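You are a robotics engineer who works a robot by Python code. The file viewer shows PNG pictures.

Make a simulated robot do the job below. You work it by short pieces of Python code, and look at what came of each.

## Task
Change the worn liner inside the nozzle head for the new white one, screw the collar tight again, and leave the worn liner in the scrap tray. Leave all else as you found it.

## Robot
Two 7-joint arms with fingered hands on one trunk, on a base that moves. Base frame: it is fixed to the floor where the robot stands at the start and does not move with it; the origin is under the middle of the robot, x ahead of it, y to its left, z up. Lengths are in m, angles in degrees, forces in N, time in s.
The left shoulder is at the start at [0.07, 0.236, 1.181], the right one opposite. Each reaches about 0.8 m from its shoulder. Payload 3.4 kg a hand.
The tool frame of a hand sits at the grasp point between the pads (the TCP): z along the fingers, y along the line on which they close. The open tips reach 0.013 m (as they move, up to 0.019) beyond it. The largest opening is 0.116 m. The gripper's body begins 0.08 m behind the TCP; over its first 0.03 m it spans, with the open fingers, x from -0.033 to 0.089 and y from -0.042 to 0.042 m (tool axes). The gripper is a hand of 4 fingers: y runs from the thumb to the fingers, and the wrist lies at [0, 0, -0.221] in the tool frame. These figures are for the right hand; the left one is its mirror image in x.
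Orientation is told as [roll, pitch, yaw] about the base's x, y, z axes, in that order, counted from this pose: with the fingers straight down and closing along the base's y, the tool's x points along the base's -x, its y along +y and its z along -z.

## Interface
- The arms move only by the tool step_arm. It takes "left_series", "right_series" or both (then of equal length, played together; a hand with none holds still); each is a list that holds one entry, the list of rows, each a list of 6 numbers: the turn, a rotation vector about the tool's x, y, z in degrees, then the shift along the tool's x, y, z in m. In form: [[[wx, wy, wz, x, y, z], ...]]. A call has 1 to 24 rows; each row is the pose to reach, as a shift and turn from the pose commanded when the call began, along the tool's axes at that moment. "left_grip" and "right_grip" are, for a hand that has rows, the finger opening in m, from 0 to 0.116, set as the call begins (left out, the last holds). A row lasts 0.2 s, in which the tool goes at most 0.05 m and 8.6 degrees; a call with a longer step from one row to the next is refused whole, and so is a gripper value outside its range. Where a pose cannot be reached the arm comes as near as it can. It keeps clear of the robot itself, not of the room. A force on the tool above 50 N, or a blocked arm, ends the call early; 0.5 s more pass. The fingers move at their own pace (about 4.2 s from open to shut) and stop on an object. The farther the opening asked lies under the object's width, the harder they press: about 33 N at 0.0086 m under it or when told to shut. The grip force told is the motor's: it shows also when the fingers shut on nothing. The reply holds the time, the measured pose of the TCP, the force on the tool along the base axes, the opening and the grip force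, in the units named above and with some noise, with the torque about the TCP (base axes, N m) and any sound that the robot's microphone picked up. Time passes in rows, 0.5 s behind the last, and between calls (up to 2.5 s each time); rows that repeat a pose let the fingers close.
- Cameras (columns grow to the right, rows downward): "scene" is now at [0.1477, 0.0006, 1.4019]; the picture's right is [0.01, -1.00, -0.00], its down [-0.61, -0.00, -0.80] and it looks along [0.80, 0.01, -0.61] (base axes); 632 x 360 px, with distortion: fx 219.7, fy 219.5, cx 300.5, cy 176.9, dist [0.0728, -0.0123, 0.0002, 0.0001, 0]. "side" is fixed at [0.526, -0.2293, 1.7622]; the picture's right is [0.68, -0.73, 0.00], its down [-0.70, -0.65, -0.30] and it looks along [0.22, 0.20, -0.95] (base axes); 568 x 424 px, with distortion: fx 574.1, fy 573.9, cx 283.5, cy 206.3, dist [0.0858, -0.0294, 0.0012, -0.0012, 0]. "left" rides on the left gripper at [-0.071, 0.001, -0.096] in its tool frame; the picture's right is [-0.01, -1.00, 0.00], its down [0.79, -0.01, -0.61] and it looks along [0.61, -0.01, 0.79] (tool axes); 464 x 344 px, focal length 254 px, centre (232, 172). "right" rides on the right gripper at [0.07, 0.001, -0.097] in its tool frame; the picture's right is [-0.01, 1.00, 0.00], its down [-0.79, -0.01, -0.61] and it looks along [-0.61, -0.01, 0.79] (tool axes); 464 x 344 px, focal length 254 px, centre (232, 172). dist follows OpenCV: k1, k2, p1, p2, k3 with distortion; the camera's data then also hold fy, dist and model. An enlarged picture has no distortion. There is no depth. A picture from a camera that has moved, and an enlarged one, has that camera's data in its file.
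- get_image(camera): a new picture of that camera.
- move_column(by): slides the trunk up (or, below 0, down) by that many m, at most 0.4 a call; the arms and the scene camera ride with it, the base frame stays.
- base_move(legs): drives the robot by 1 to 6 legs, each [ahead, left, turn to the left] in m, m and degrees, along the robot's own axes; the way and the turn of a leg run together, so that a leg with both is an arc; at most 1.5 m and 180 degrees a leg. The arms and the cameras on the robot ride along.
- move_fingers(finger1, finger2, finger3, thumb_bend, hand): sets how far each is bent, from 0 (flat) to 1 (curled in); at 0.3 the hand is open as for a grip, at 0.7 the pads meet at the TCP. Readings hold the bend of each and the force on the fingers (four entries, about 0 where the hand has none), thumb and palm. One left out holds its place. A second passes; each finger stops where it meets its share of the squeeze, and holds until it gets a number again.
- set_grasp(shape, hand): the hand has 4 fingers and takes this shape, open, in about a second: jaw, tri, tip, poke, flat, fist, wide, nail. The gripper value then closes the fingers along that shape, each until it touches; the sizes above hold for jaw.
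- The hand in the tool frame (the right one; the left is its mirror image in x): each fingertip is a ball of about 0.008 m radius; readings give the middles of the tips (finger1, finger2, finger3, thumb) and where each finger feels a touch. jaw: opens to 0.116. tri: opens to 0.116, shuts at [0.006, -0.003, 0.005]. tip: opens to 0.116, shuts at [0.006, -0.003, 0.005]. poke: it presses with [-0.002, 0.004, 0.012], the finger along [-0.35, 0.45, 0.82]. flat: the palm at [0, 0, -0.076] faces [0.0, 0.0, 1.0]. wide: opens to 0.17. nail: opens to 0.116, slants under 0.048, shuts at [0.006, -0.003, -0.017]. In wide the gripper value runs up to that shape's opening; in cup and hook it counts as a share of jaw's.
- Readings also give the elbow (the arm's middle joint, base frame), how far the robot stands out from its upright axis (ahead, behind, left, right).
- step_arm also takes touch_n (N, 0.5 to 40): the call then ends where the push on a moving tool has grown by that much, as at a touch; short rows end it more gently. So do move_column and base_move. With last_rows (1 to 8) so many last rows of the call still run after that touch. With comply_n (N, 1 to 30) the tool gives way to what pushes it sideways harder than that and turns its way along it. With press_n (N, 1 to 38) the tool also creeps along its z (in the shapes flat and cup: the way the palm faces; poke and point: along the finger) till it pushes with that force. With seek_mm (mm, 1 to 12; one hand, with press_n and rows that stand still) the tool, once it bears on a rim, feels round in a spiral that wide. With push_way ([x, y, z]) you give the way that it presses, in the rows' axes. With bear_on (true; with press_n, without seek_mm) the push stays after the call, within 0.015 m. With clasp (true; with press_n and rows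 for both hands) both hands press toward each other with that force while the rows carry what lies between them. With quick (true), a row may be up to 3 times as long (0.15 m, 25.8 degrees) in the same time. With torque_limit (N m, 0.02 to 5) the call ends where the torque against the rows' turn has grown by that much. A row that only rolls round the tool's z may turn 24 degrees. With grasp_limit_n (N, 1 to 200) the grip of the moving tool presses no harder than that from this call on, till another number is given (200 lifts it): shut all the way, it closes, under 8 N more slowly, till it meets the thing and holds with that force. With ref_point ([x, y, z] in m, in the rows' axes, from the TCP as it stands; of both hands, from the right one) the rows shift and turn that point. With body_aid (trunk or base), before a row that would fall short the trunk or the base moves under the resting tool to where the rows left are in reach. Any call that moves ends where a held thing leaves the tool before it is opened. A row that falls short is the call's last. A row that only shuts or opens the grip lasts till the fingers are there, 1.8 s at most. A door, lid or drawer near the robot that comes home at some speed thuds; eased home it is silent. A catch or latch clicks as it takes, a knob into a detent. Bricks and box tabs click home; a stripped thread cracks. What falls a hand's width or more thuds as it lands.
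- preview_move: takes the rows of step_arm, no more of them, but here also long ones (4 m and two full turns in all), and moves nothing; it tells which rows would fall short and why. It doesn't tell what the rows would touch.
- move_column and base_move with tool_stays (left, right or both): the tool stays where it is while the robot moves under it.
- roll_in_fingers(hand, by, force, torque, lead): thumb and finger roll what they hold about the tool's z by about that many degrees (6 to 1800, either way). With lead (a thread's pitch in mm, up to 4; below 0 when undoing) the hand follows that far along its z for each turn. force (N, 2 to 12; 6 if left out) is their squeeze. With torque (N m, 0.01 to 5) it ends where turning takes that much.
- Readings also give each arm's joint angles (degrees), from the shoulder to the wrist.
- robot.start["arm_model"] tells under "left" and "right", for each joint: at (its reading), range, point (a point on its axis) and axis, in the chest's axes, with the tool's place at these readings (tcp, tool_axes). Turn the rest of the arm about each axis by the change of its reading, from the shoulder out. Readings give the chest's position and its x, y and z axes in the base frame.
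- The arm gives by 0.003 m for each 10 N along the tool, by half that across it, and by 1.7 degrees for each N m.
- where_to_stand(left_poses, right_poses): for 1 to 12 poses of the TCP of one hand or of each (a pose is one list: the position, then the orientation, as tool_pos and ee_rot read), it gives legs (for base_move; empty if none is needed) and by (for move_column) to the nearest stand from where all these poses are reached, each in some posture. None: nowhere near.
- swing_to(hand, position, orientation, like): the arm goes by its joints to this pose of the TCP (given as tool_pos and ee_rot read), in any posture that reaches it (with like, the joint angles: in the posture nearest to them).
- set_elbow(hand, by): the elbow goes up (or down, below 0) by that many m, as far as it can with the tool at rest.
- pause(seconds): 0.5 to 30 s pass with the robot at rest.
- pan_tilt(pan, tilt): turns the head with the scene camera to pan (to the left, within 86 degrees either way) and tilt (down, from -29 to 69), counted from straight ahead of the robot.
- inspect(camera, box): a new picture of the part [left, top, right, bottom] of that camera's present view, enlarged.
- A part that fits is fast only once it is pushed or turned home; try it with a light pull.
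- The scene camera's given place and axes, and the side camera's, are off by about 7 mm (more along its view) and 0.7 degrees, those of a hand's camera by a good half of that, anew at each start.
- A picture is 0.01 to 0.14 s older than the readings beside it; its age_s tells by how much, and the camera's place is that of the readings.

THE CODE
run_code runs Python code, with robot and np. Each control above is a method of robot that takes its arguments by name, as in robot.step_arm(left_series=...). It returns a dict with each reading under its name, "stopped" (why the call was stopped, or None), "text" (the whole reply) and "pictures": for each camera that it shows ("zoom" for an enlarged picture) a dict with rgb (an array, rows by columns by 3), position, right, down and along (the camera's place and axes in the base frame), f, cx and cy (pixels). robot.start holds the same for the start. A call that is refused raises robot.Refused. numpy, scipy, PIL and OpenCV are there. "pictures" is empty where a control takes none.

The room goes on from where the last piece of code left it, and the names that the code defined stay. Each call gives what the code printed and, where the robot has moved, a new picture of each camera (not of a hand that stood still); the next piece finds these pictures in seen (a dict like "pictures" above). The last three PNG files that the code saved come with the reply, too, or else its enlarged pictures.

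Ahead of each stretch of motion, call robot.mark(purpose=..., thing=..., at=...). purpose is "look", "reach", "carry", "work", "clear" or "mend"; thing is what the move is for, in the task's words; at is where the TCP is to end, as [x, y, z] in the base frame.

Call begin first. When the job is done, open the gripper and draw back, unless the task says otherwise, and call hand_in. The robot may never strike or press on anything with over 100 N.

Request:
begin()

```text
The code runs in /workdir/runs/start0.
clock: 0.0
left_tool_pos: [0.4241, 0.147, 1.1583]
left_ee_rot: [0.0, 0.0, 0.0]
left_force: [-0.1, -0.6, -0.2]
left_moment: [0.01, -0.01, 0.01]
left_width: 0.1159
left_grasp_force: 0.0
left_shape: jaw
left_bend: [0.3, 0.3, 0.3, 0.3]
left_finger forces: [0.0, 0.0, 0.1, 0.1, 0.0, 0.0]
left_fingertips: [[-0.0187, 0.0658, 0.005], [0.0188, 0.0665, 0.0048], [0.0193, -0.0655, 0.0056], [-0.019, -0.0659, 0.0042]]
left_joint angles: [103.5, 38.9, -70.0, 101.0, -72.9, 115.2, -22.2]
left_elbow: [0.2905, 0.3895, 1.2461]
right_tool_pos: [0.5282, -0.2143, 1.192]
right_ee_rot: [0.1, 0.0, 0.0]
right_force: [0.0, 1.4, 0.5]
right_moment: [0.01, -0.02, 0.01]
right_width: 0.116
right_grasp_force: 0.1
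right_shape: jaw
right_bend: [0.3, 0.3, 0.3, 0.3]
right_finger forces: [0.0, 0.1, 0.1, 0.0, 0.0, 0.0]
right_fingertips: [[0.0185, 0.0655, 0.0052], [-0.0194, 0.066, 0.0048], [-0.0189, -0.0666, 0.0046], [0.019, -0.0661, 0.0051]]
right_joint angles: [112.9, 33.4, -82.5, 68.2, -78.7, 115.3, 128.7]
right_elbow: [0.2922, -0.362, 1.282]
trunk travel left (down, up): [-0.688, 0.252]
robot x, y, heading: [0.0007, 0.0032, -0.0]
stands out: [0.578, 0.263, 0.459, 0.431]
chest position: [0.0031, -0.0, 1.1816]
chest axes: [[1.0, 0.0, -0.0031], [0.0, 1.0, 0.0001], [0.0031, -0.0001, 1.0]]
head pan, tilt: [0.4, 37.2]
at 0 s; pictures: scene, right, left, side
```

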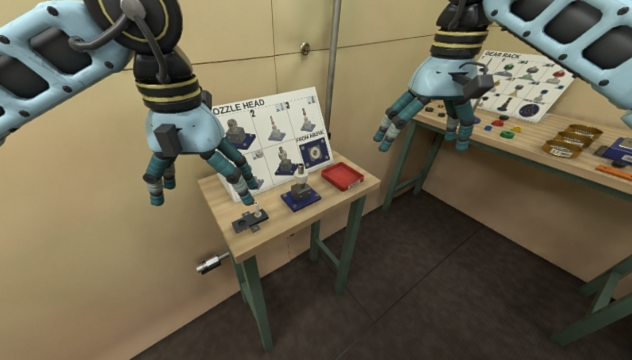

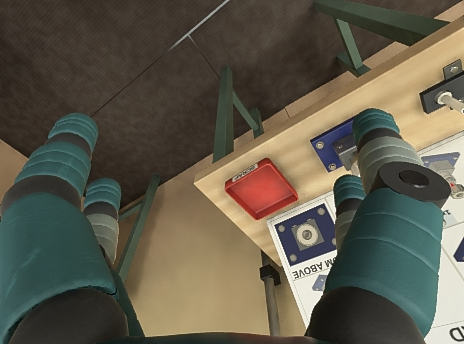

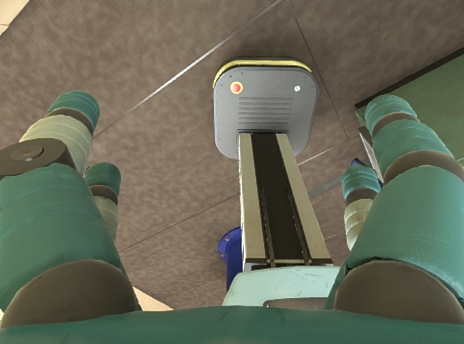

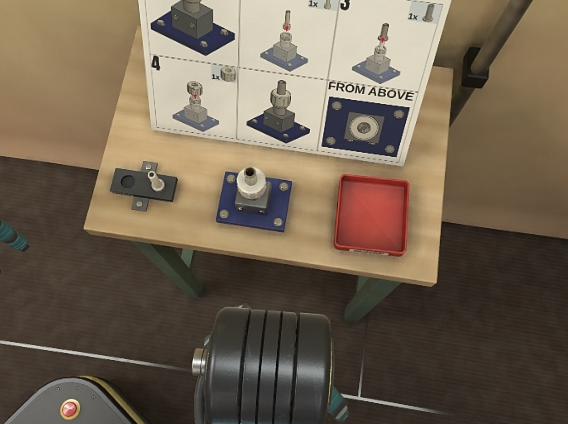

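```python
from PIL import Image
import json
print(robot.start.keys())
def sv(p,name,scale=1):
    im=Image.fromarray(p['rgb'])
    if scale!=1: im=im.resize((int(im.width*scale),int(im.height*scale)),Image.LANCZOS)
    im.save(name)
a=robot.inspect(camera='scene',box=[205,80,345,205]); print(a['text']); za=a['pictures']['zoom']; sv(za,'a.png')
b=robot.inspect(camera='side',box=[200,150,310,240]); zb=b['pictures']['zoom']; sv(zb,'b.png')
c=robot.inspect(camera='side',box=[100,145,200,220]); zc=c['pictures']['zoom']; sv(zc,'c.png')
print({k:(v if k!='rgb' else v.shape) for k,v in zb.items()})
print({k:(v if k!='rgb' else v.shape) for k,v in robot.start['pictures']['side'].items()})
```

```text
dict_keys(['stopped', 'text', 'clock', 'left_tool_pos', 'left_ee_rot', 'left_force', 'left_moment', 'left_width', 'left_grasp_force', 'left_shape', 'left_bend', 'left_finger forces', 'left_fingertips', 'left_joint angles', 'left_elbow', 'right_tool_pos', 'right_ee_rot', 'right_force', 'right_moment', 'right_width', 'right_grasp_force', 'right_shape', 'right_bend', 'right_finger forces', 'right_fingertips', 'right_joint angles', 'right_elbow', 'trunk travel left (down, up)', 'robot x, y, heading', 'stands out', 'chest position', 'chest axes', 'head pan, tilt', 'pictures', 'arm_model'])
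2.89 times; it has an f, cx and cy of its own
{'position': array([ 0.526 , -0.2293,  1.7622]), 'right': array([ 0.6815, -0.7318,  0.    ]), 'down': array([-0.6984, -0.6504, -0.2988]), 'along': array([ 0.2187,  0.2037, -0.9543]), 'f': 2687.7, 'cx': 416.9, 'cy': 263.5, 'age_s': 0.119, 'rgb': (421, 568, 3)}
{'position': array([ 0.526 , -0.2293,  1.7622]), 'right': array([ 0.6815, -0.7318,  0.    ]), 'down': array([-0.6984, -0.6504, -0.2988]), 'along': array([ 0.2187,  0.2037, -0.9543]), 'f': 574.1, 'cx': 283.5, 'cy': 206.3, 'fy': 573.9, 'dist': array([ 0.0858, -0.0294,  0.0012, -0.0012,  0.    ]), 'model': 'radial', 'age_s': 0.119, 'rgb': (424, 568, 3)}
at 0 s; pictures: a.png, b.png, c.png
```

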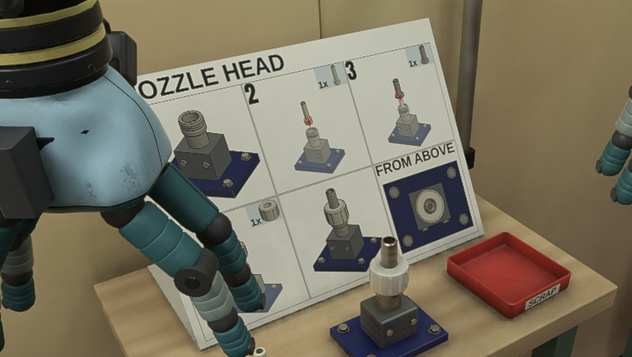

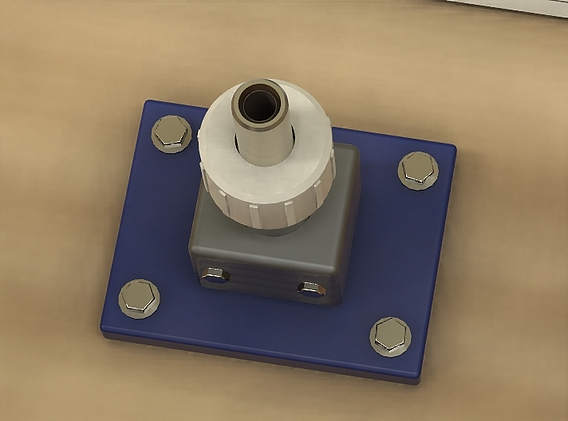

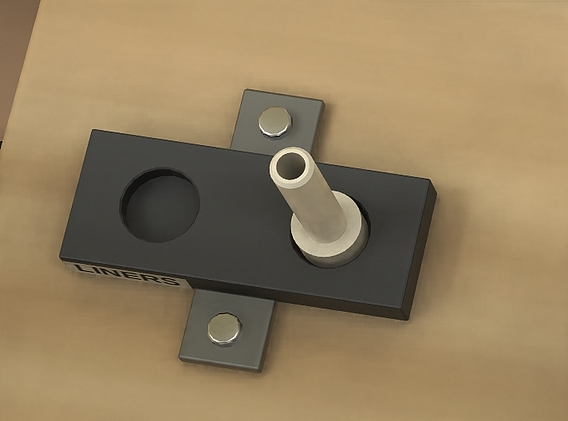

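```python
def zoom(cam,box,name=None,scale=1):
    p=robot.inspect(camera=cam,box=box)['pictures']['zoom']
    if name: sv(p,name,scale)
    return p
z1=zoom('side',[140,0,300,130],'a.png',1.6)
z2=zoom('side',[260,0,440,165],'b.png',1.6)
z3=zoom('scene',[225,160,335,235],'c.png',1.6)
```

```text
at 0 s; pictures: a.png, b.png, c.png
```

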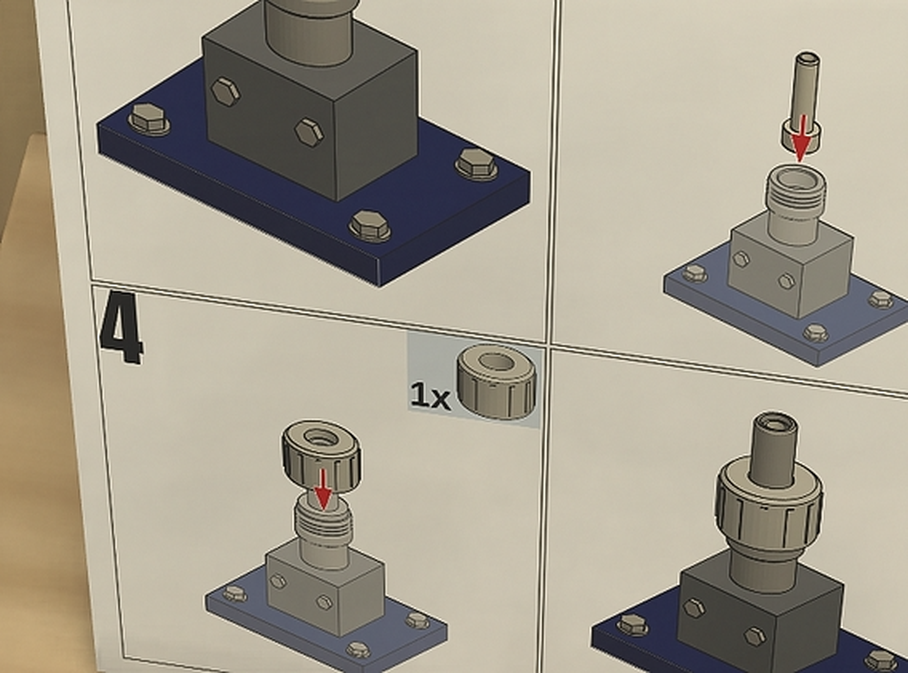

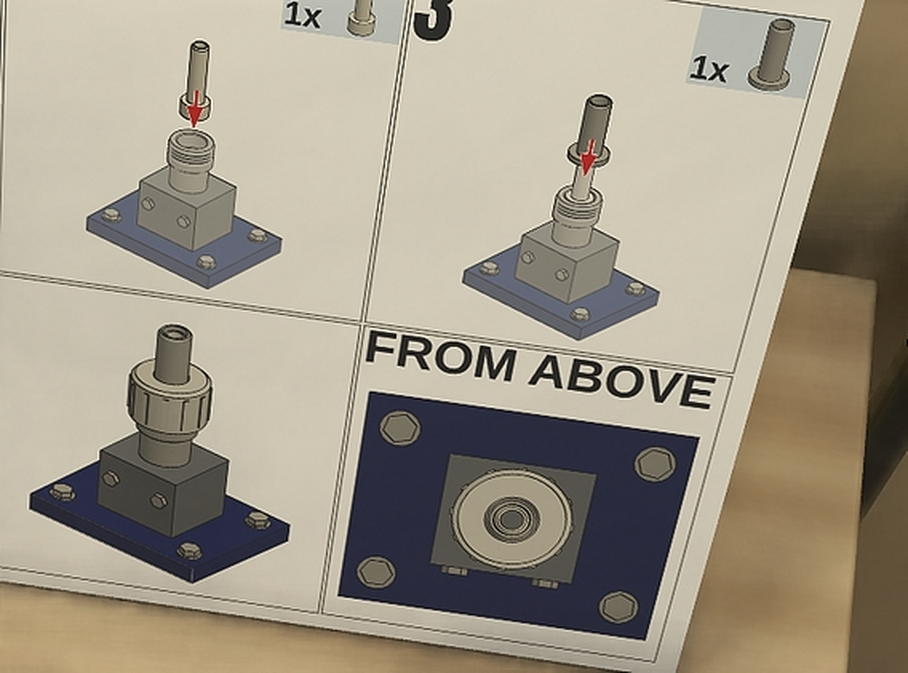

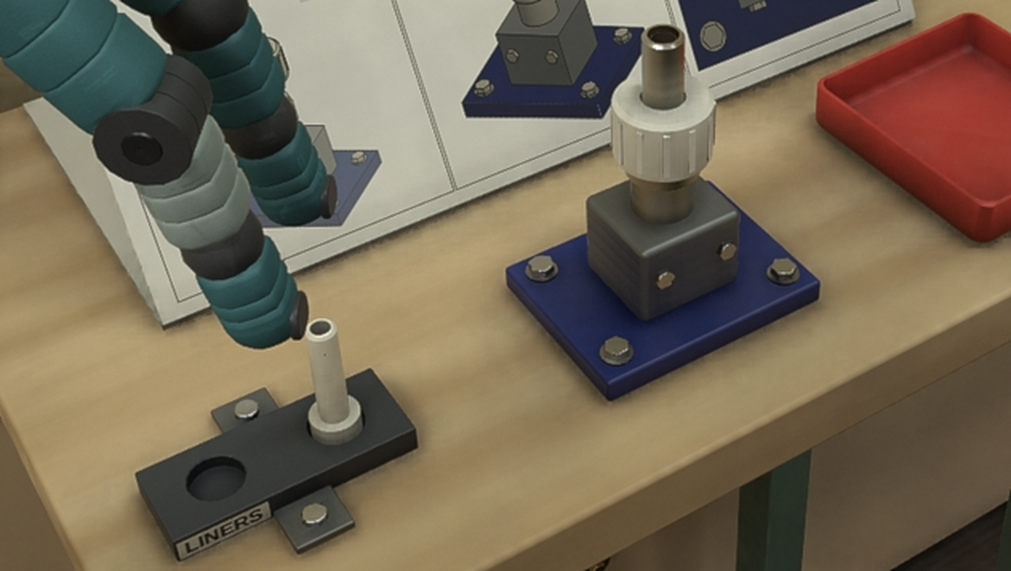

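```python
import cv2
def ray(p,u,v):
    if 'dist' in p:
        K=np.array([[p['f'],0,p['cx']],[0,p.get('fy',p['f']),p['cy']],[0,0,1]])
        x,y=cv2.undistortPoints(np.array([[[u,v]]],float),K,np.array(p['dist'],float))[0,0]
    else:
        x=(u-p['cx'])/p['f']; y=(v-p['cy'])/p['f']
    d=x*np.array(p['right'])+y*np.array(p['down'])+np.array(p['along'])
    return np.array(p['position']),d/np.linalg.norm(d)
def tri(*rs):
    A=np.zeros((3,3));b=np.zeros(3)
    for o,d in rs:
        M=np.eye(3)-np.outer(d,d);A+=M;b+=M@o
    x=np.linalg.solve(A,b)
    return x,[float(np.linalg.norm(np.cross(x-o,d))) for o,d in rs]
def onz(p,u,v,z):
    o,d=ray(p,u,v); return o+d*(z-o[2])/d[2]
def proj(p,X):
    q=np.array(X)-p['position']; z=q@p['along']
    x=q@p['right']/z;y=q@p['down']/z
    if 'dist' in p:
        k1,k2,p1,p2,k3=p['dist'];r2=x*x+y*y;k=1+k1*r2+k2*r2*r2
        x,y=x*k+2*p1*x*y+p2*(r2+2*x*x),y*k+p1*(r2+2*y*y)+2*p2*x*y
    return np.array([p['cx']+p['f']*x,p['cy']+p.get('fy',p['f'])*y])
s1=zoom('scene',[258,160,346,215],'a.png',2)
d1=zoom('side',[208,160,304,236],'b.png',2)
s2=zoom('scene',[215,190,295,238],'c.png',2)
print(s1['rgb'].shape,d1['rgb'].shape,s2['rgb'].shape)
```

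```text
(357, 632, 3) (421, 568, 3) (357, 632, 3)
at 0 s; pictures: a.png, b.png, c.png
```

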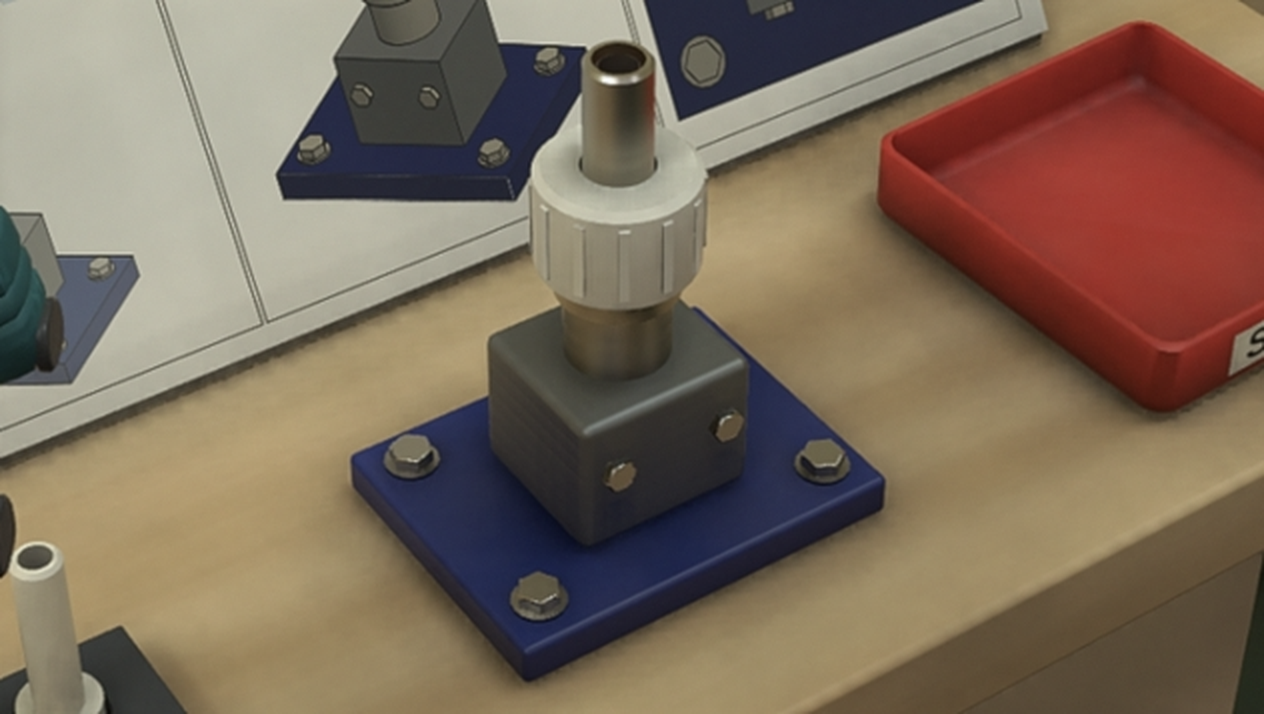

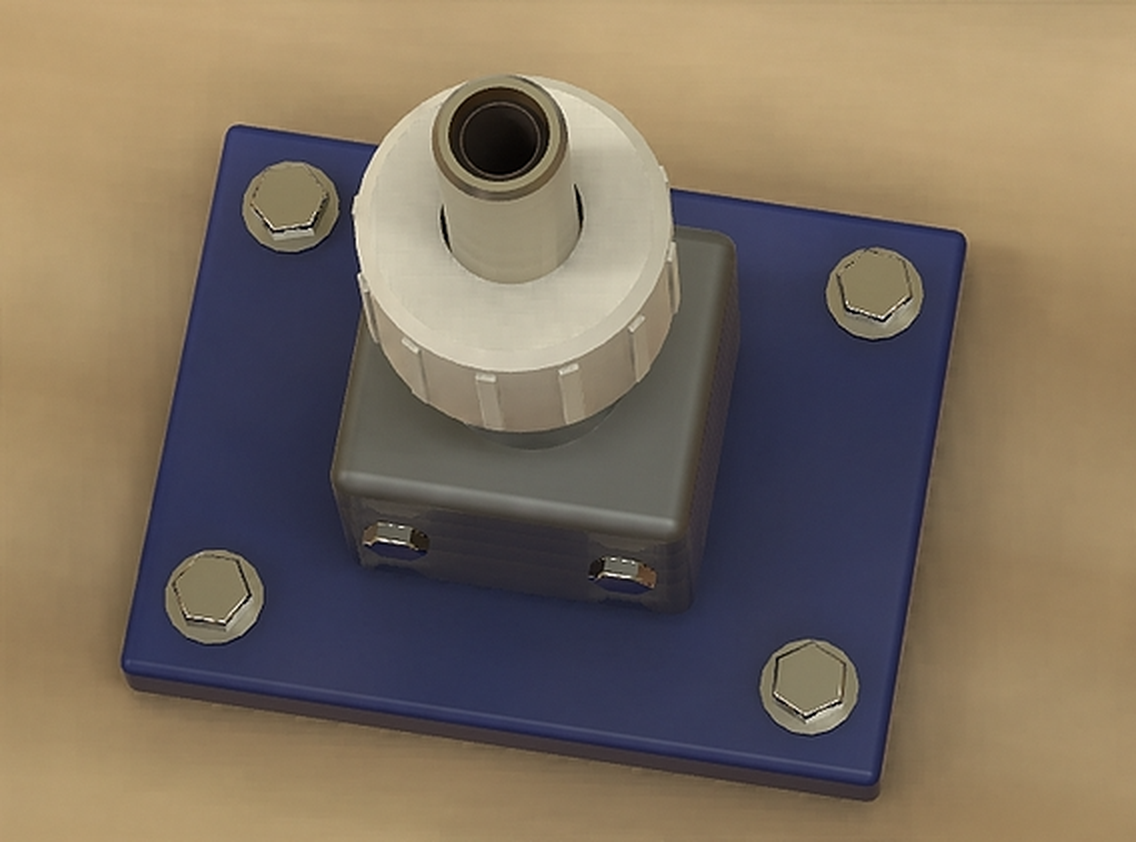

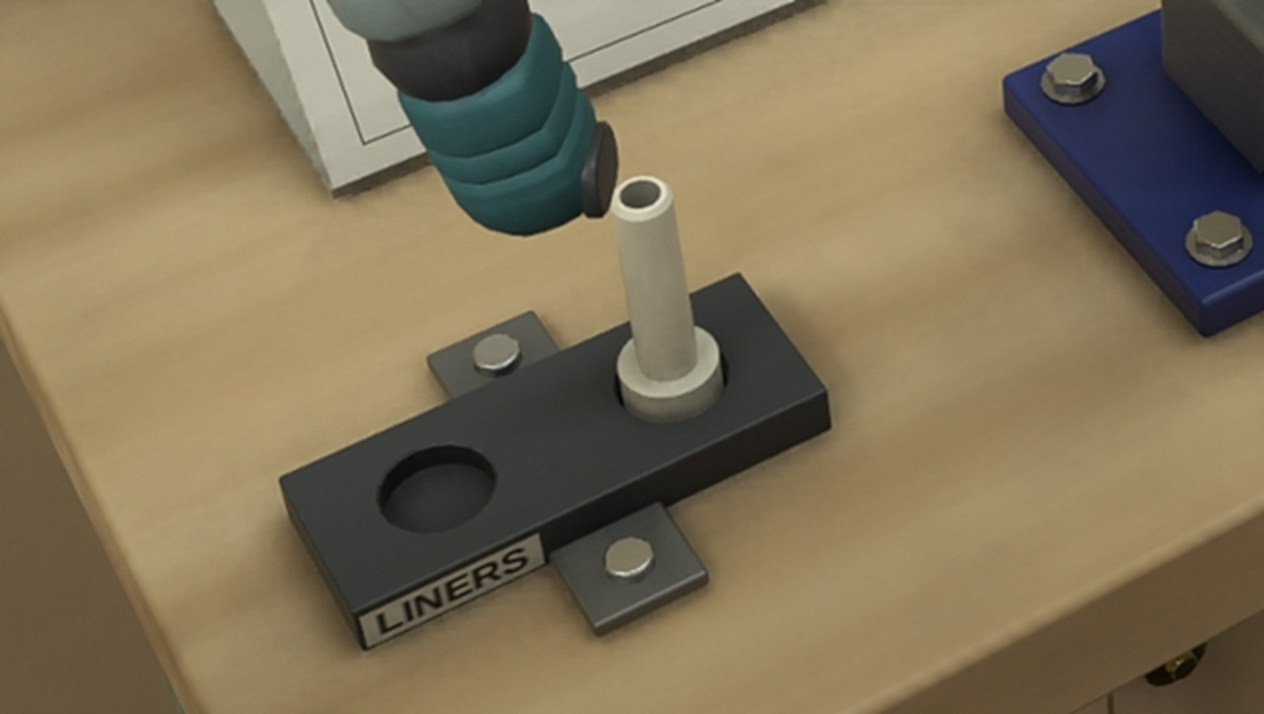

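```python
def R2(p,u,v,s=2): return ray(p,(u+0.5)/s-0.5,(v+0.5)/s-0.5)
pairs={'sleeve top':((618,60),(500,134)),
'bolt FL':((538,589),(212,591)),'bolt FR':((823,454),(809,680)),'bolt BL':((411,449),(289,199)),
'plate FL':((526,655),(124,665)),'plate FR':((884,480),(878,781)),'plate BL':((353,459),(230,126)),
'side bolt L':((622,477),(396,543)),'side bolt R':((730,427),(622,578)),'collar top':((618,166),(515,218))}
P={}
for k,(a,b) in pairs.items():
    P[k],e=tri(R2(s1,*a),R2(d1,*b)); print(k,P[k].round(4),np.round(e,4))
pairs={'liner top':((641,195),(291,164)),'hole':((437,488),(160,204)),'b1':((497,351),(274,121)),'b2':((629,555),(224,328)),'c1':((739,274),(431,180)),'c2':((827,390),(404,307)),'c3':((281,481),(93,129)),'c4':((356,612),(60,258)),'foot top':((668,362),(326,223))}
for k,(a,b) in pairs.items():
    P[k],e=tri(R2(s2,*a),ray(zc,*b)); print(k,P[k].round(4),np.round(e,4))
r1=zoom('right',[290,40,464,190],'a.png',2)
s3=zoom('scene',[185,130,395,270],'b.png',2)
d3=zoom('side',[70,40,470,300],'c.png',2)
print(robot.start['arm_model'])
```

```text
sleeve top [ 7.0080e-01 -3.0000e-04  1.0249e+00] [0.0043 0.0043]
bolt FL [0.6528 0.0193 0.8998] [0.004 0.004]
bolt FR [ 0.7002 -0.0528  0.9027] [0.0033 0.0033]
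bolt BL [0.7021 0.0531 0.9012] [0.0047 0.0047]
plate FL [0.6373 0.0223 0.8927] [0.0036 0.0036]
plate FR [ 0.6973 -0.0688  0.8963] [0.0033 0.0033]
plate BL [0.7055 0.0692 0.8947] [0.0044 0.0044]
side bolt L [ 6.72e-01 -8.00e-04  9.20e-01] [0.0034 0.0034]
side bolt R [ 0.6894 -0.0278  0.9215] [0.0032 0.0032]
collar top [ 7.012e-01 -3.000e-04  9.939e-01] [0.0043 0.0043]
liner top [0.6157 0.131  0.9449] [0.0049 0.0049]
hole [0.5876 0.1737 0.8901] [0.0053 0.0053]
b1 [0.6278 0.1701 0.887 ] [0.0055 0.0055]
b2 [0.575  0.1341 0.8853] [0.0047 0.0047]
c1 [0.6456 0.1211 0.8923] [0.0052 0.0052]
c2 [0.6139 0.0989 0.891 ] [0.0047 0.0047]
c3 [0.5899 0.2057 0.8892] [0.0055 0.0055]
c4 [0.557  0.1829 0.8894] [0.0053 0.0053]
foot top [0.6154 0.1312 0.8974] [0.0049 0.0049]
{'left': {'at': [103.52, 38.92, -70.03, 100.98, -72.88, 115.2, -22.19], 'range': [[-66.0, 170.0], [-23.0, 147.0], [-147.0, 147.0], [2.0, 144.0], [-164.0, 164.0], [-115.0, 115.0], [-172.0, 172.0]], 'point': [[0.0663, 0.1693, 0.0003], [0.0663, 0.2362, 0.0003], [0.1284, 0.2877, 0.0154], [0.2872, 0.3871, 0.0642], [0.3442, 0.3194, 0.1135], [0.4143, 0.1466, 0.2019], [0.4146, 0.1466, 0.1469]], 'axis': [[0.0, -1.0, 0.0001], [-0.2369, 0.0001, 0.9715], [-0.7558, -0.6283, -0.1842], [0.4311, -0.2658, -0.8622], [-0.3398, 0.8374, -0.4281], [0.9257, 0.3781, 0.0049], [-0.0055, 0.0006, 1.0]], 'slides': [False, False, False, False, False, False, False], 'tcp': [0.4155, 0.1465, -0.0195], 'tool_axes': [[-1.0, -0.0005, -0.0055], [-0.0005, 1.0, -0.0006], [0.0055, -0.0006, -1.0]]}, 'right': {'at': [112.86, 33.36, -82.54, 68.25, -78.69, 115.25, 128.68], 'range': [[-66.0, 170.0], [-23.0, 147.0], [-147.0, 147.0], [2.0, 144.0], [-164.0, 164.0], [-115.0, 115.0], [-172.0, 172.0]], 'point': [[0.0663, -0.1691, 0.0003], [0.0663, -0.236, 0.0003], [0.1294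, -0.2811, 0.0271], [0.2895, -0.3626, 0.0993], [0.3735, -0.3312, 0.1462], [0.5187, -0.2145, 0.235], [0.519, -0.2145, 0.18]], 'axis': [[0.0, -1.0, 0.0001], [0.3914, -0.0001, -0.9202], [0.7686, -0.5499, 0.3269], [-0.4538, -0.1083, 0.8845], [0.7037, 0.5654, 0.4302], [-0.6251, 0.7806, -0.0033], [0.0052, -0.0001, -1.0]], 'slides': [False, False, False, False, False, False, False], 'tcp': [0.5199, -0.2145, 0.0136], 'tool_axes': [[-1.0, -0.0001, -0.0052], [-0.0001, 1.0, -0.0001], [0.0052, -0.0001, -1.0]]}}
at 0 s; pictures: a.png, b.png, c.png
```

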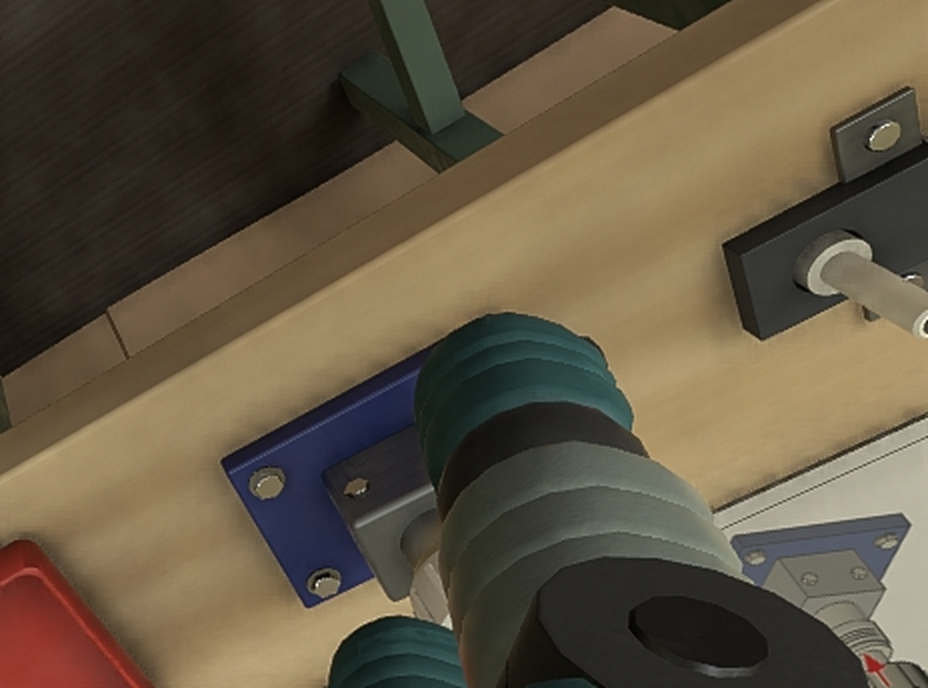

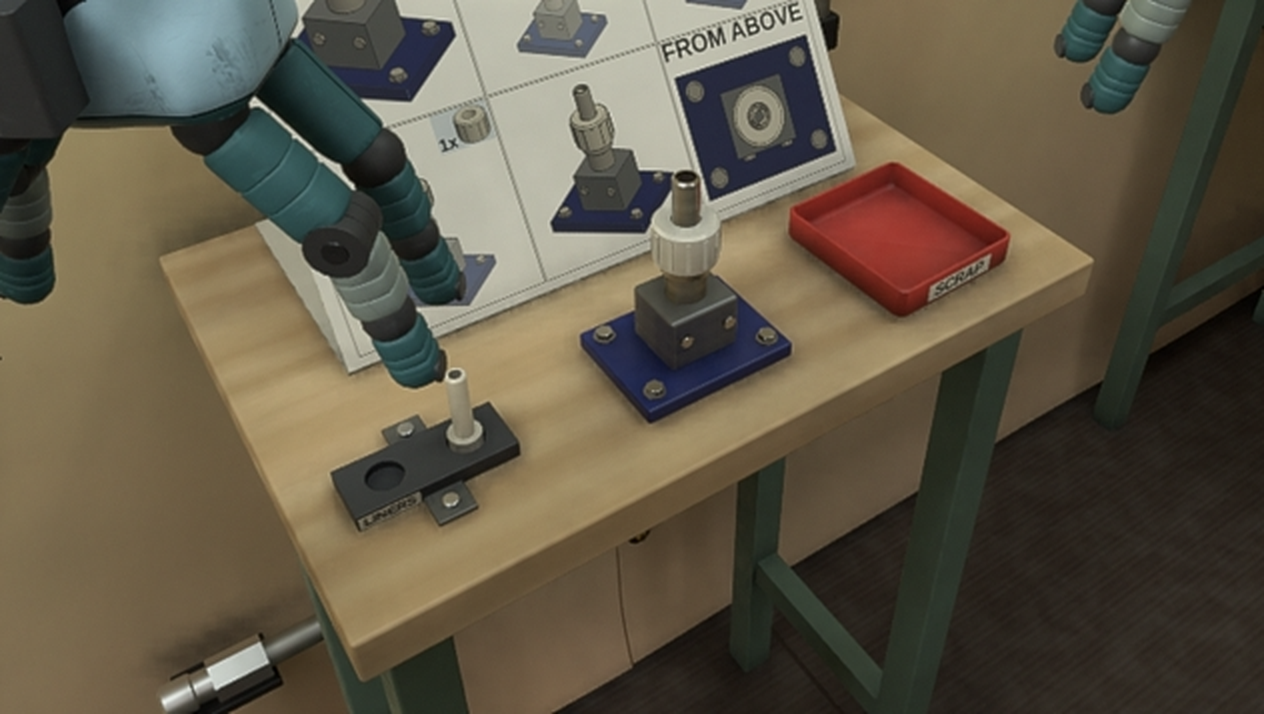

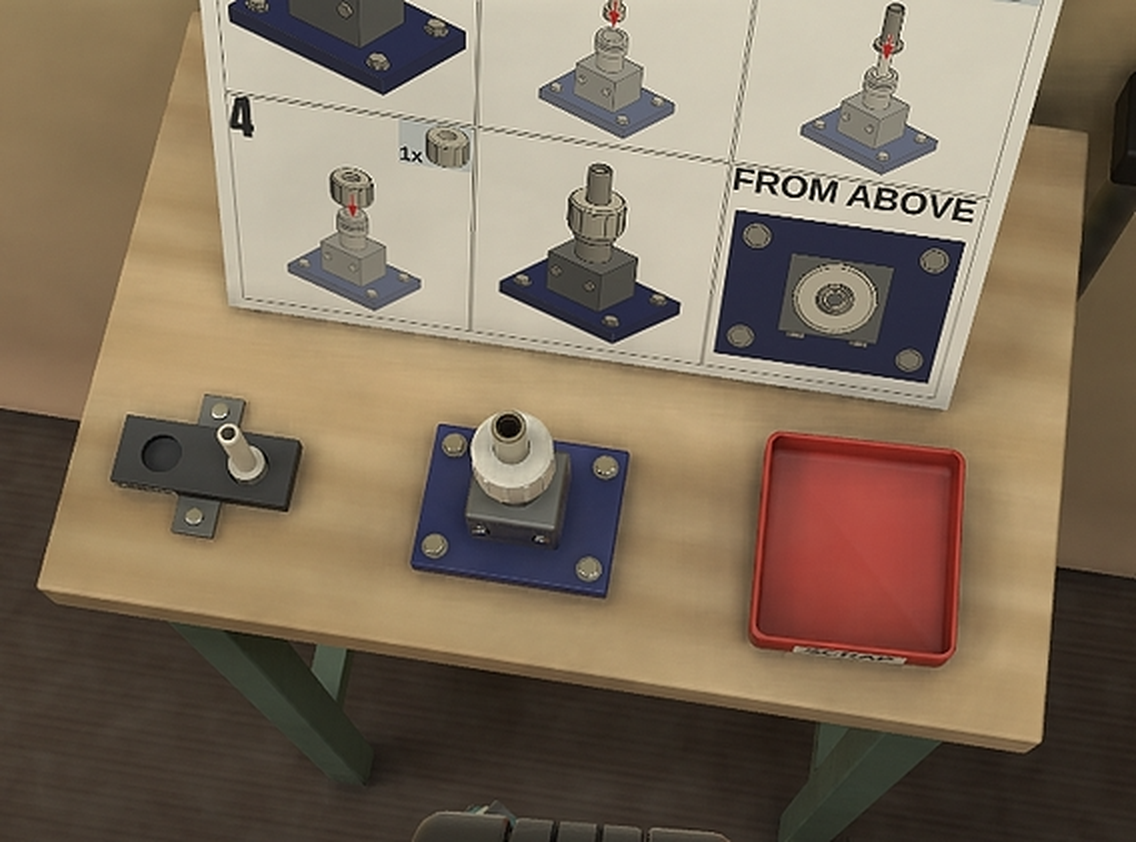

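```python
pairs={'tab FL':((358,650),(38,586)),'tab FR':((1093,260),(1042,741)),'board BL':((350,373),(228,305)),'board BR':((856,168),(948,408)),
'tray BL':((791,207),(768,434)),'tray BR':((893,163),(965,451)),'tray FR':((1009,235),(955,660)),'tray FL':((902,293),(752,640))}
for k,(a,b) in pairs.items():
    P[k],e=tri(R2(s3,*a),R2(d3,*b)); print(k,P[k].round(4),np.round(e,4))
for k,uv in {'bolt FR':(267,484),'b2':(884,136),'c2':(739,248),'c1':(761,339),'plate FR':(226,471),'side bolt R':(357,487)}.items():
    o,d=R2(r1,*uv); X=P[k]; print(k,((o+d*((X-o)@d))-X).round(4))
s4=zoom('scene',[130,60,400,215],'a.png',2)
r2=zoom('right',[190,130,464,344],'b.png',2)
s5=zoom('scene',[360,50,500,160],'c.png',2)
```

```text
tab FL [0.4876 0.1718 0.8709] [0.0026 0.0026]
tab FR [ 0.7968 -0.2941  0.8903] [0.0018 0.0018]
board BL [0.6759 0.2154 0.8875] [0.0059 0.0059]
board BR [ 0.9085 -0.1353  0.8948] [0.0035 0.0035]
tray BL [ 0.8187 -0.0756  0.92  ] [0.0036 0.0036]
tray BR [ 0.887  -0.1601  0.9138] [0.0036 0.0036]
tray FR [ 0.7927 -0.23    0.9149] [0.0041 0.0041]
tray FL [ 0.7281 -0.1445  0.9145] [0.0042 0.0042]
bolt FR [-0.0036 -0.007  -0.005 ]
b2 [-0.0023 -0.0061 -0.0057]
c2 [-0.0048 -0.0063 -0.0066]
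c1 [-0.0026 -0.0063 -0.0064]
plate FR [-0.0034 -0.0061 -0.0042]
side bolt R [-0.0029 -0.0059 -0.0046]
at 0 s; pictures: a.png, b.png, c.png
```

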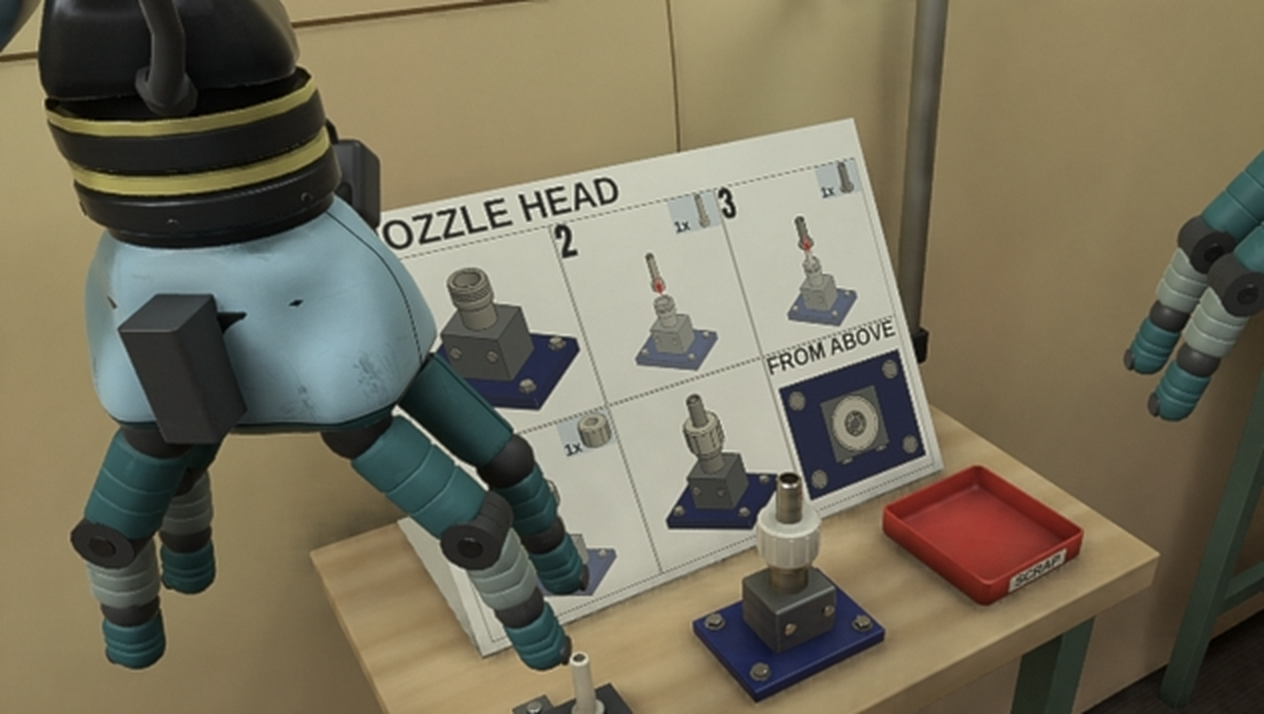

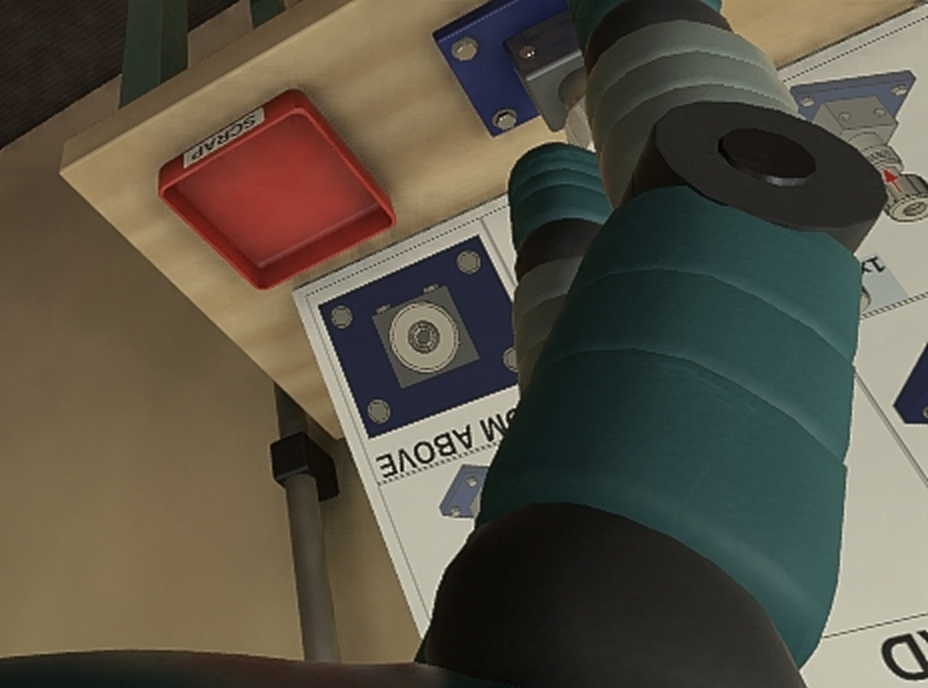

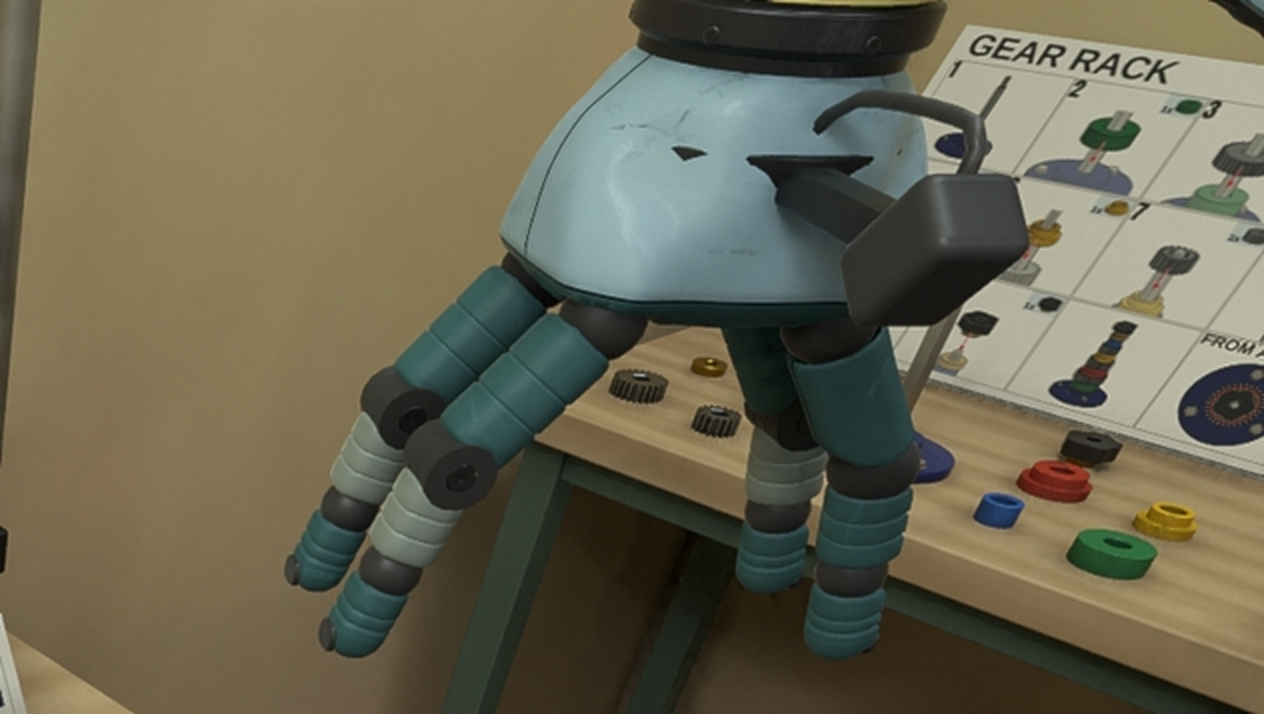

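```python
from scipy.spatial.transform import Rotation as Rot
from scipy.optimize import least_squares
sc=robot.start['pictures']['scene']
for n,uv in {'leg FL':(266,348),'leg FR':(339,292),'leg BR':(314,260),'other1':(386,209),'other2':(556,342)}.items(): print(n,onz(sc,*uv,0).round(3))
print('other table',onz(sc,412,112,0.88).round(2),onz(sc,631,190,0.88).round(2))
lp=robot.start['pictures']['left']
for uv in [(215,70),(265,58),(315,72),(215,150),(310,150)]: print('base',onz(lp,*uv,0.2).round(3))
# board top corner
n=np.array([0.833,0.553,0]);t=np.array([0.553,-0.833,0])
o,d=R2(s4,853,118); s=((P['board BR']-o)@t)/(d@t); X=o+s*d; print('board top',X, (X-P['board BR'])@n)
print(robot.where_to_stand(left_poses=[[0.70,0,1.01,0,0,33],[0.70,0,1.09,0,0,33],[0.615,0.13,0.935,0,0,33],[0.80,-0.15,0.94,0,0,33]],right_poses=[[0.70,0,0.98,0,0,33],[0.70,0,1.06,0,0,33]]))
AM=robot.start['arm_model']
def fk(h,q):
    m=AM[h];R=np.eye(3);p=np.zeros(3);pts=[]
    for i in range(7):
        a=np.array(m['axis'][i]);a/=np.linalg.norm(a);c=np.array(m['point'][i]);pts.append(R@c+p)
        Ri=Rot.from_rotvec(a*np.radians(q[i]-m['at'][i])).as_matrix()
        p=R@(c-Ri@c)+p;R=R@Ri
    return R@np.array(m['tcp'])+p,R@np.array(m['tool_axes']).T,pts
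R0=np.diag([-1.,1,-1])
def Rm(rpy): return Rot.from_euler('xyz',rpy,degrees=True).as_matrix()@R0
def ik(h,p,R,q0=None):
    m=AM[h];rg=np.array(m['range']);q0=np.clip(np.array(m['at'] if q0 is None else q0),rg[:,0]+.5,rg[:,1]-.5)
    def f(q):
        a,B,_=fk(h,q);return np.r_[(a-p)*1000,Rot.from_matrix(B@R.T).as_rotvec()*300,(q-q0)[:6]*0.01]
    s=least_squares(f,q0,bounds=(rg[:,0],rg[:,1]));return s.x,np.abs(s.fun[:6]).max()
for h,p,yaw in [('right',[0.43,0.04,0.985],0),('right',[0.43,0.04,1.07],0),('left',[0.43,0.04,1.01],0),('left',[0.43,0.04,1.09],0),('left',[0.43,0.197,0.935],0),('left',[0.42,-0.13,0.94],0)]:
    q,e=ik(h,np.array(p)-[0,0,1.1816],Rm([0,0,yaw]));print(h,p,q.round(0),round(e,2),fk(h,q)[2][3].round(2))
```

```text
leg FL [0.542 0.18  0.   ]
leg FR [ 0.817 -0.231  0.   ]
leg BR [ 1.028 -0.087  0.   ]
other1 [ 1.528 -0.736  0.   ]
other2 [ 0.612 -1.293  0.   ]
other table [ 1.5  -0.68  0.88] [ 0.77 -1.1   0.88]
base [0.199 0.215 0.2  ]
base [0.245 0.018 0.2  ]
base [ 0.194 -0.187  0.2  ]
base [-0.18   0.227  0.2  ]
base [-0.176 -0.239  0.2  ]
board top [ 1.04102981 -0.04734872  1.15994756] 0.15901994218524262
{'stopped': None, 'text': 'legs: [[0.375, -0.15, 0.0], [0.0, 0.0, 15.0]]\nby: 0.0', 'legs': [[0.375, -0.15, 0.0], [0.0, 0.0, 15.0]], 'by': 0.0, 'pictures': {}}
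right [0.43, 0.04, 0.985] [ 93.   9. -89.  87. -87.  91. 168.] 0.0 [ 0.34 -0.25  0.02]
right [0.43, 0.04, 1.07] [101.   8. -84.  83. -80.  99. 167.] 0.0 [ 0.34 -0.24  0.06]
left [0.43, 0.04, 1.01] [ 90.  24. -82. 100. -88.  98. -15.] 0.0 [0.33 0.32 0.01]
left [0.43, 0.04, 1.09] [ 98.  22. -77.  95. -81. 105. -15.] 0.0 [0.33 0.31 0.04]
left [0.43, 0.197, 0.935] [ 82.  54. -85. 113. -95.  90. -31.] 0.0 [ 0.25  0.44 -0.02]
left [0.42, -0.13, 0.94] [ 86. -10. -90.  68. -93.  89. -12.] 0.0 [ 0.33  0.16 -0.02]
at 0 s; pictures: scene, side
```

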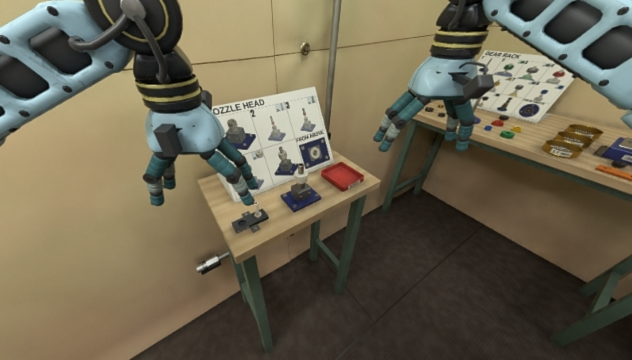

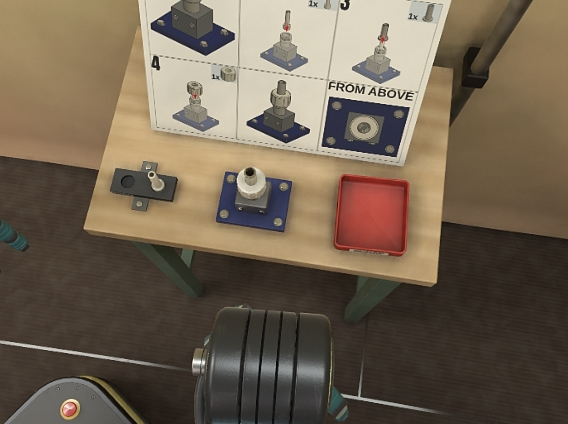

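```python
def show(r,hs=('left','right'),extra=()):
    print('t',r.get('clock'),'stopped:',r['stopped'])
    for h in hs:
        print(h,*[f"{k}={r.get(h+'_'+k)}" for k in ('tool_pos','ee_rot','force','moment','width','grasp_force','finger forces','fingertips','joint angles')])
    known=set(robot.start.keys())
    for k in r:
        if k not in known or k in extra: print(' ',k,r[k])
th=np.radians(33.5);V=np.array([[np.sin(th),-(1-np.cos(th))],[1-np.cos(th),np.sin(th)]])/th
al=np.linalg.solve(V,[0.358,-0.266]);print(al)
robot.mark(purpose='reach',thing='collar',at=[0.70,0.0,0.985])
r=robot.base_move(legs=[[float(al[0]),float(al[1]),33.5]]);print(r['text'])
```

```text
[ 0.26997954 -0.36303731]
clock: 3.2
left_tool_pos: [0.6348, 0.0665, 1.158]
left_ee_rot: [0.0, 0.2, 32.9]
left_force: [-0.3, 0.0, -0.2]
left_moment: [0.01, -0.01, 0.0]
left_width: 0.1159
left_grasp_force: 0.0
left_shape: jaw
left_bend: [0.3, 0.3, 0.3, 0.3]
left_finger forces: [0.1, 0.0, 0.1, 0.1, 0.1, 0.0]
left_fingertips: [[-0.0187, 0.0658, 0.005], [0.0188, 0.0665, 0.0048], [0.0193, -0.0655, 0.0056], [-0.019, -0.0659, 0.0042]]
left_joint angles: [103.5, 38.8, -70.0, 100.8, -72.8, 115.3, -22.2]
left_elbow: [0.3919, 0.202, 1.2448]
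right_tool_pos: [0.9193, -0.1778, 1.1912]
right_ee_rot: [0.1, 0.1, 32.9]
right_force: [0.3, 0.7, 0.1]
right_moment: [0.03, 0.0, 0.0]
right_width: 0.116
right_grasp_force: 0.2
right_shape: jaw
right_bend: [0.3, 0.3, 0.3, 0.3]
right_finger forces: [0.0, 0.0, 0.0, 0.1, 0.0, 0.0]
right_fingertips: [[0.0185, 0.0655, 0.0052], [-0.0194, 0.066, 0.0048], [-0.0189, -0.0666, 0.0046], [0.019, -0.0661, 0.0051]]
right_joint angles: [112.8, 33.3, -82.6, 68.2, -78.7, 115.3, 128.7]
right_elbow: [0.8009, -0.4281, 1.2779]
trunk travel left (down, up): [-0.688, 0.252]
robot x, y, heading: [0.3617, -0.2861, 32.9]
stands out: [0.579, 0.263, 0.458, 0.431]
chest position: [0.3631, -0.2831, 1.1823]
chest axes: [[0.8388, 0.5444, -0.0037], [-0.5444, 0.8388, 0.0006], [0.0034, 0.0016, 1.0]]
head pan, tilt: [0.4, 37.2]
at 3 s; pictures: scene, right, left, side
```

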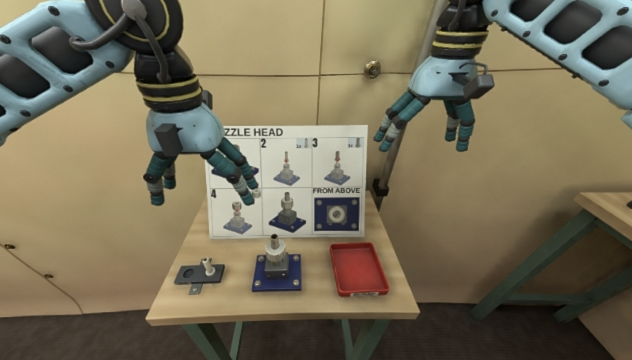

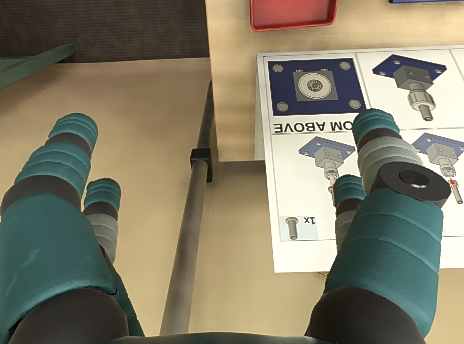

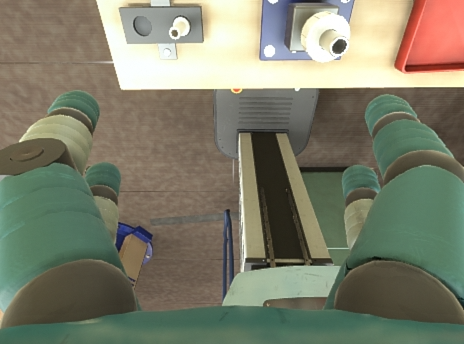

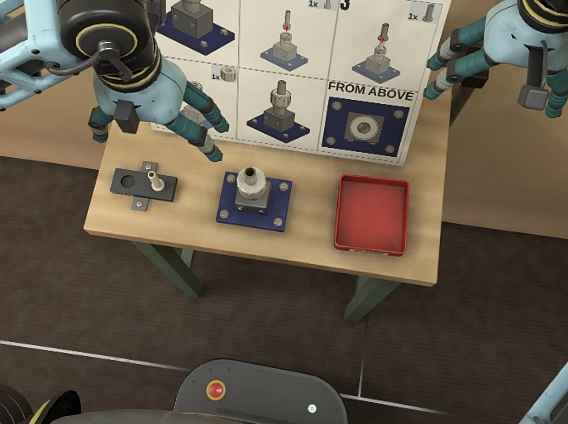

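```python
S1=dict(seen); st1=r
s6=zoom('scene',[222,230,332,296],'a.png',2)
l1=zoom('left',[250,0,370,89],'b.png',2)
l2=zoom('left',[105,0,225,95],'c.png',2)
```

```text
at 3 s; pictures: a.png, b.png, c.png
```

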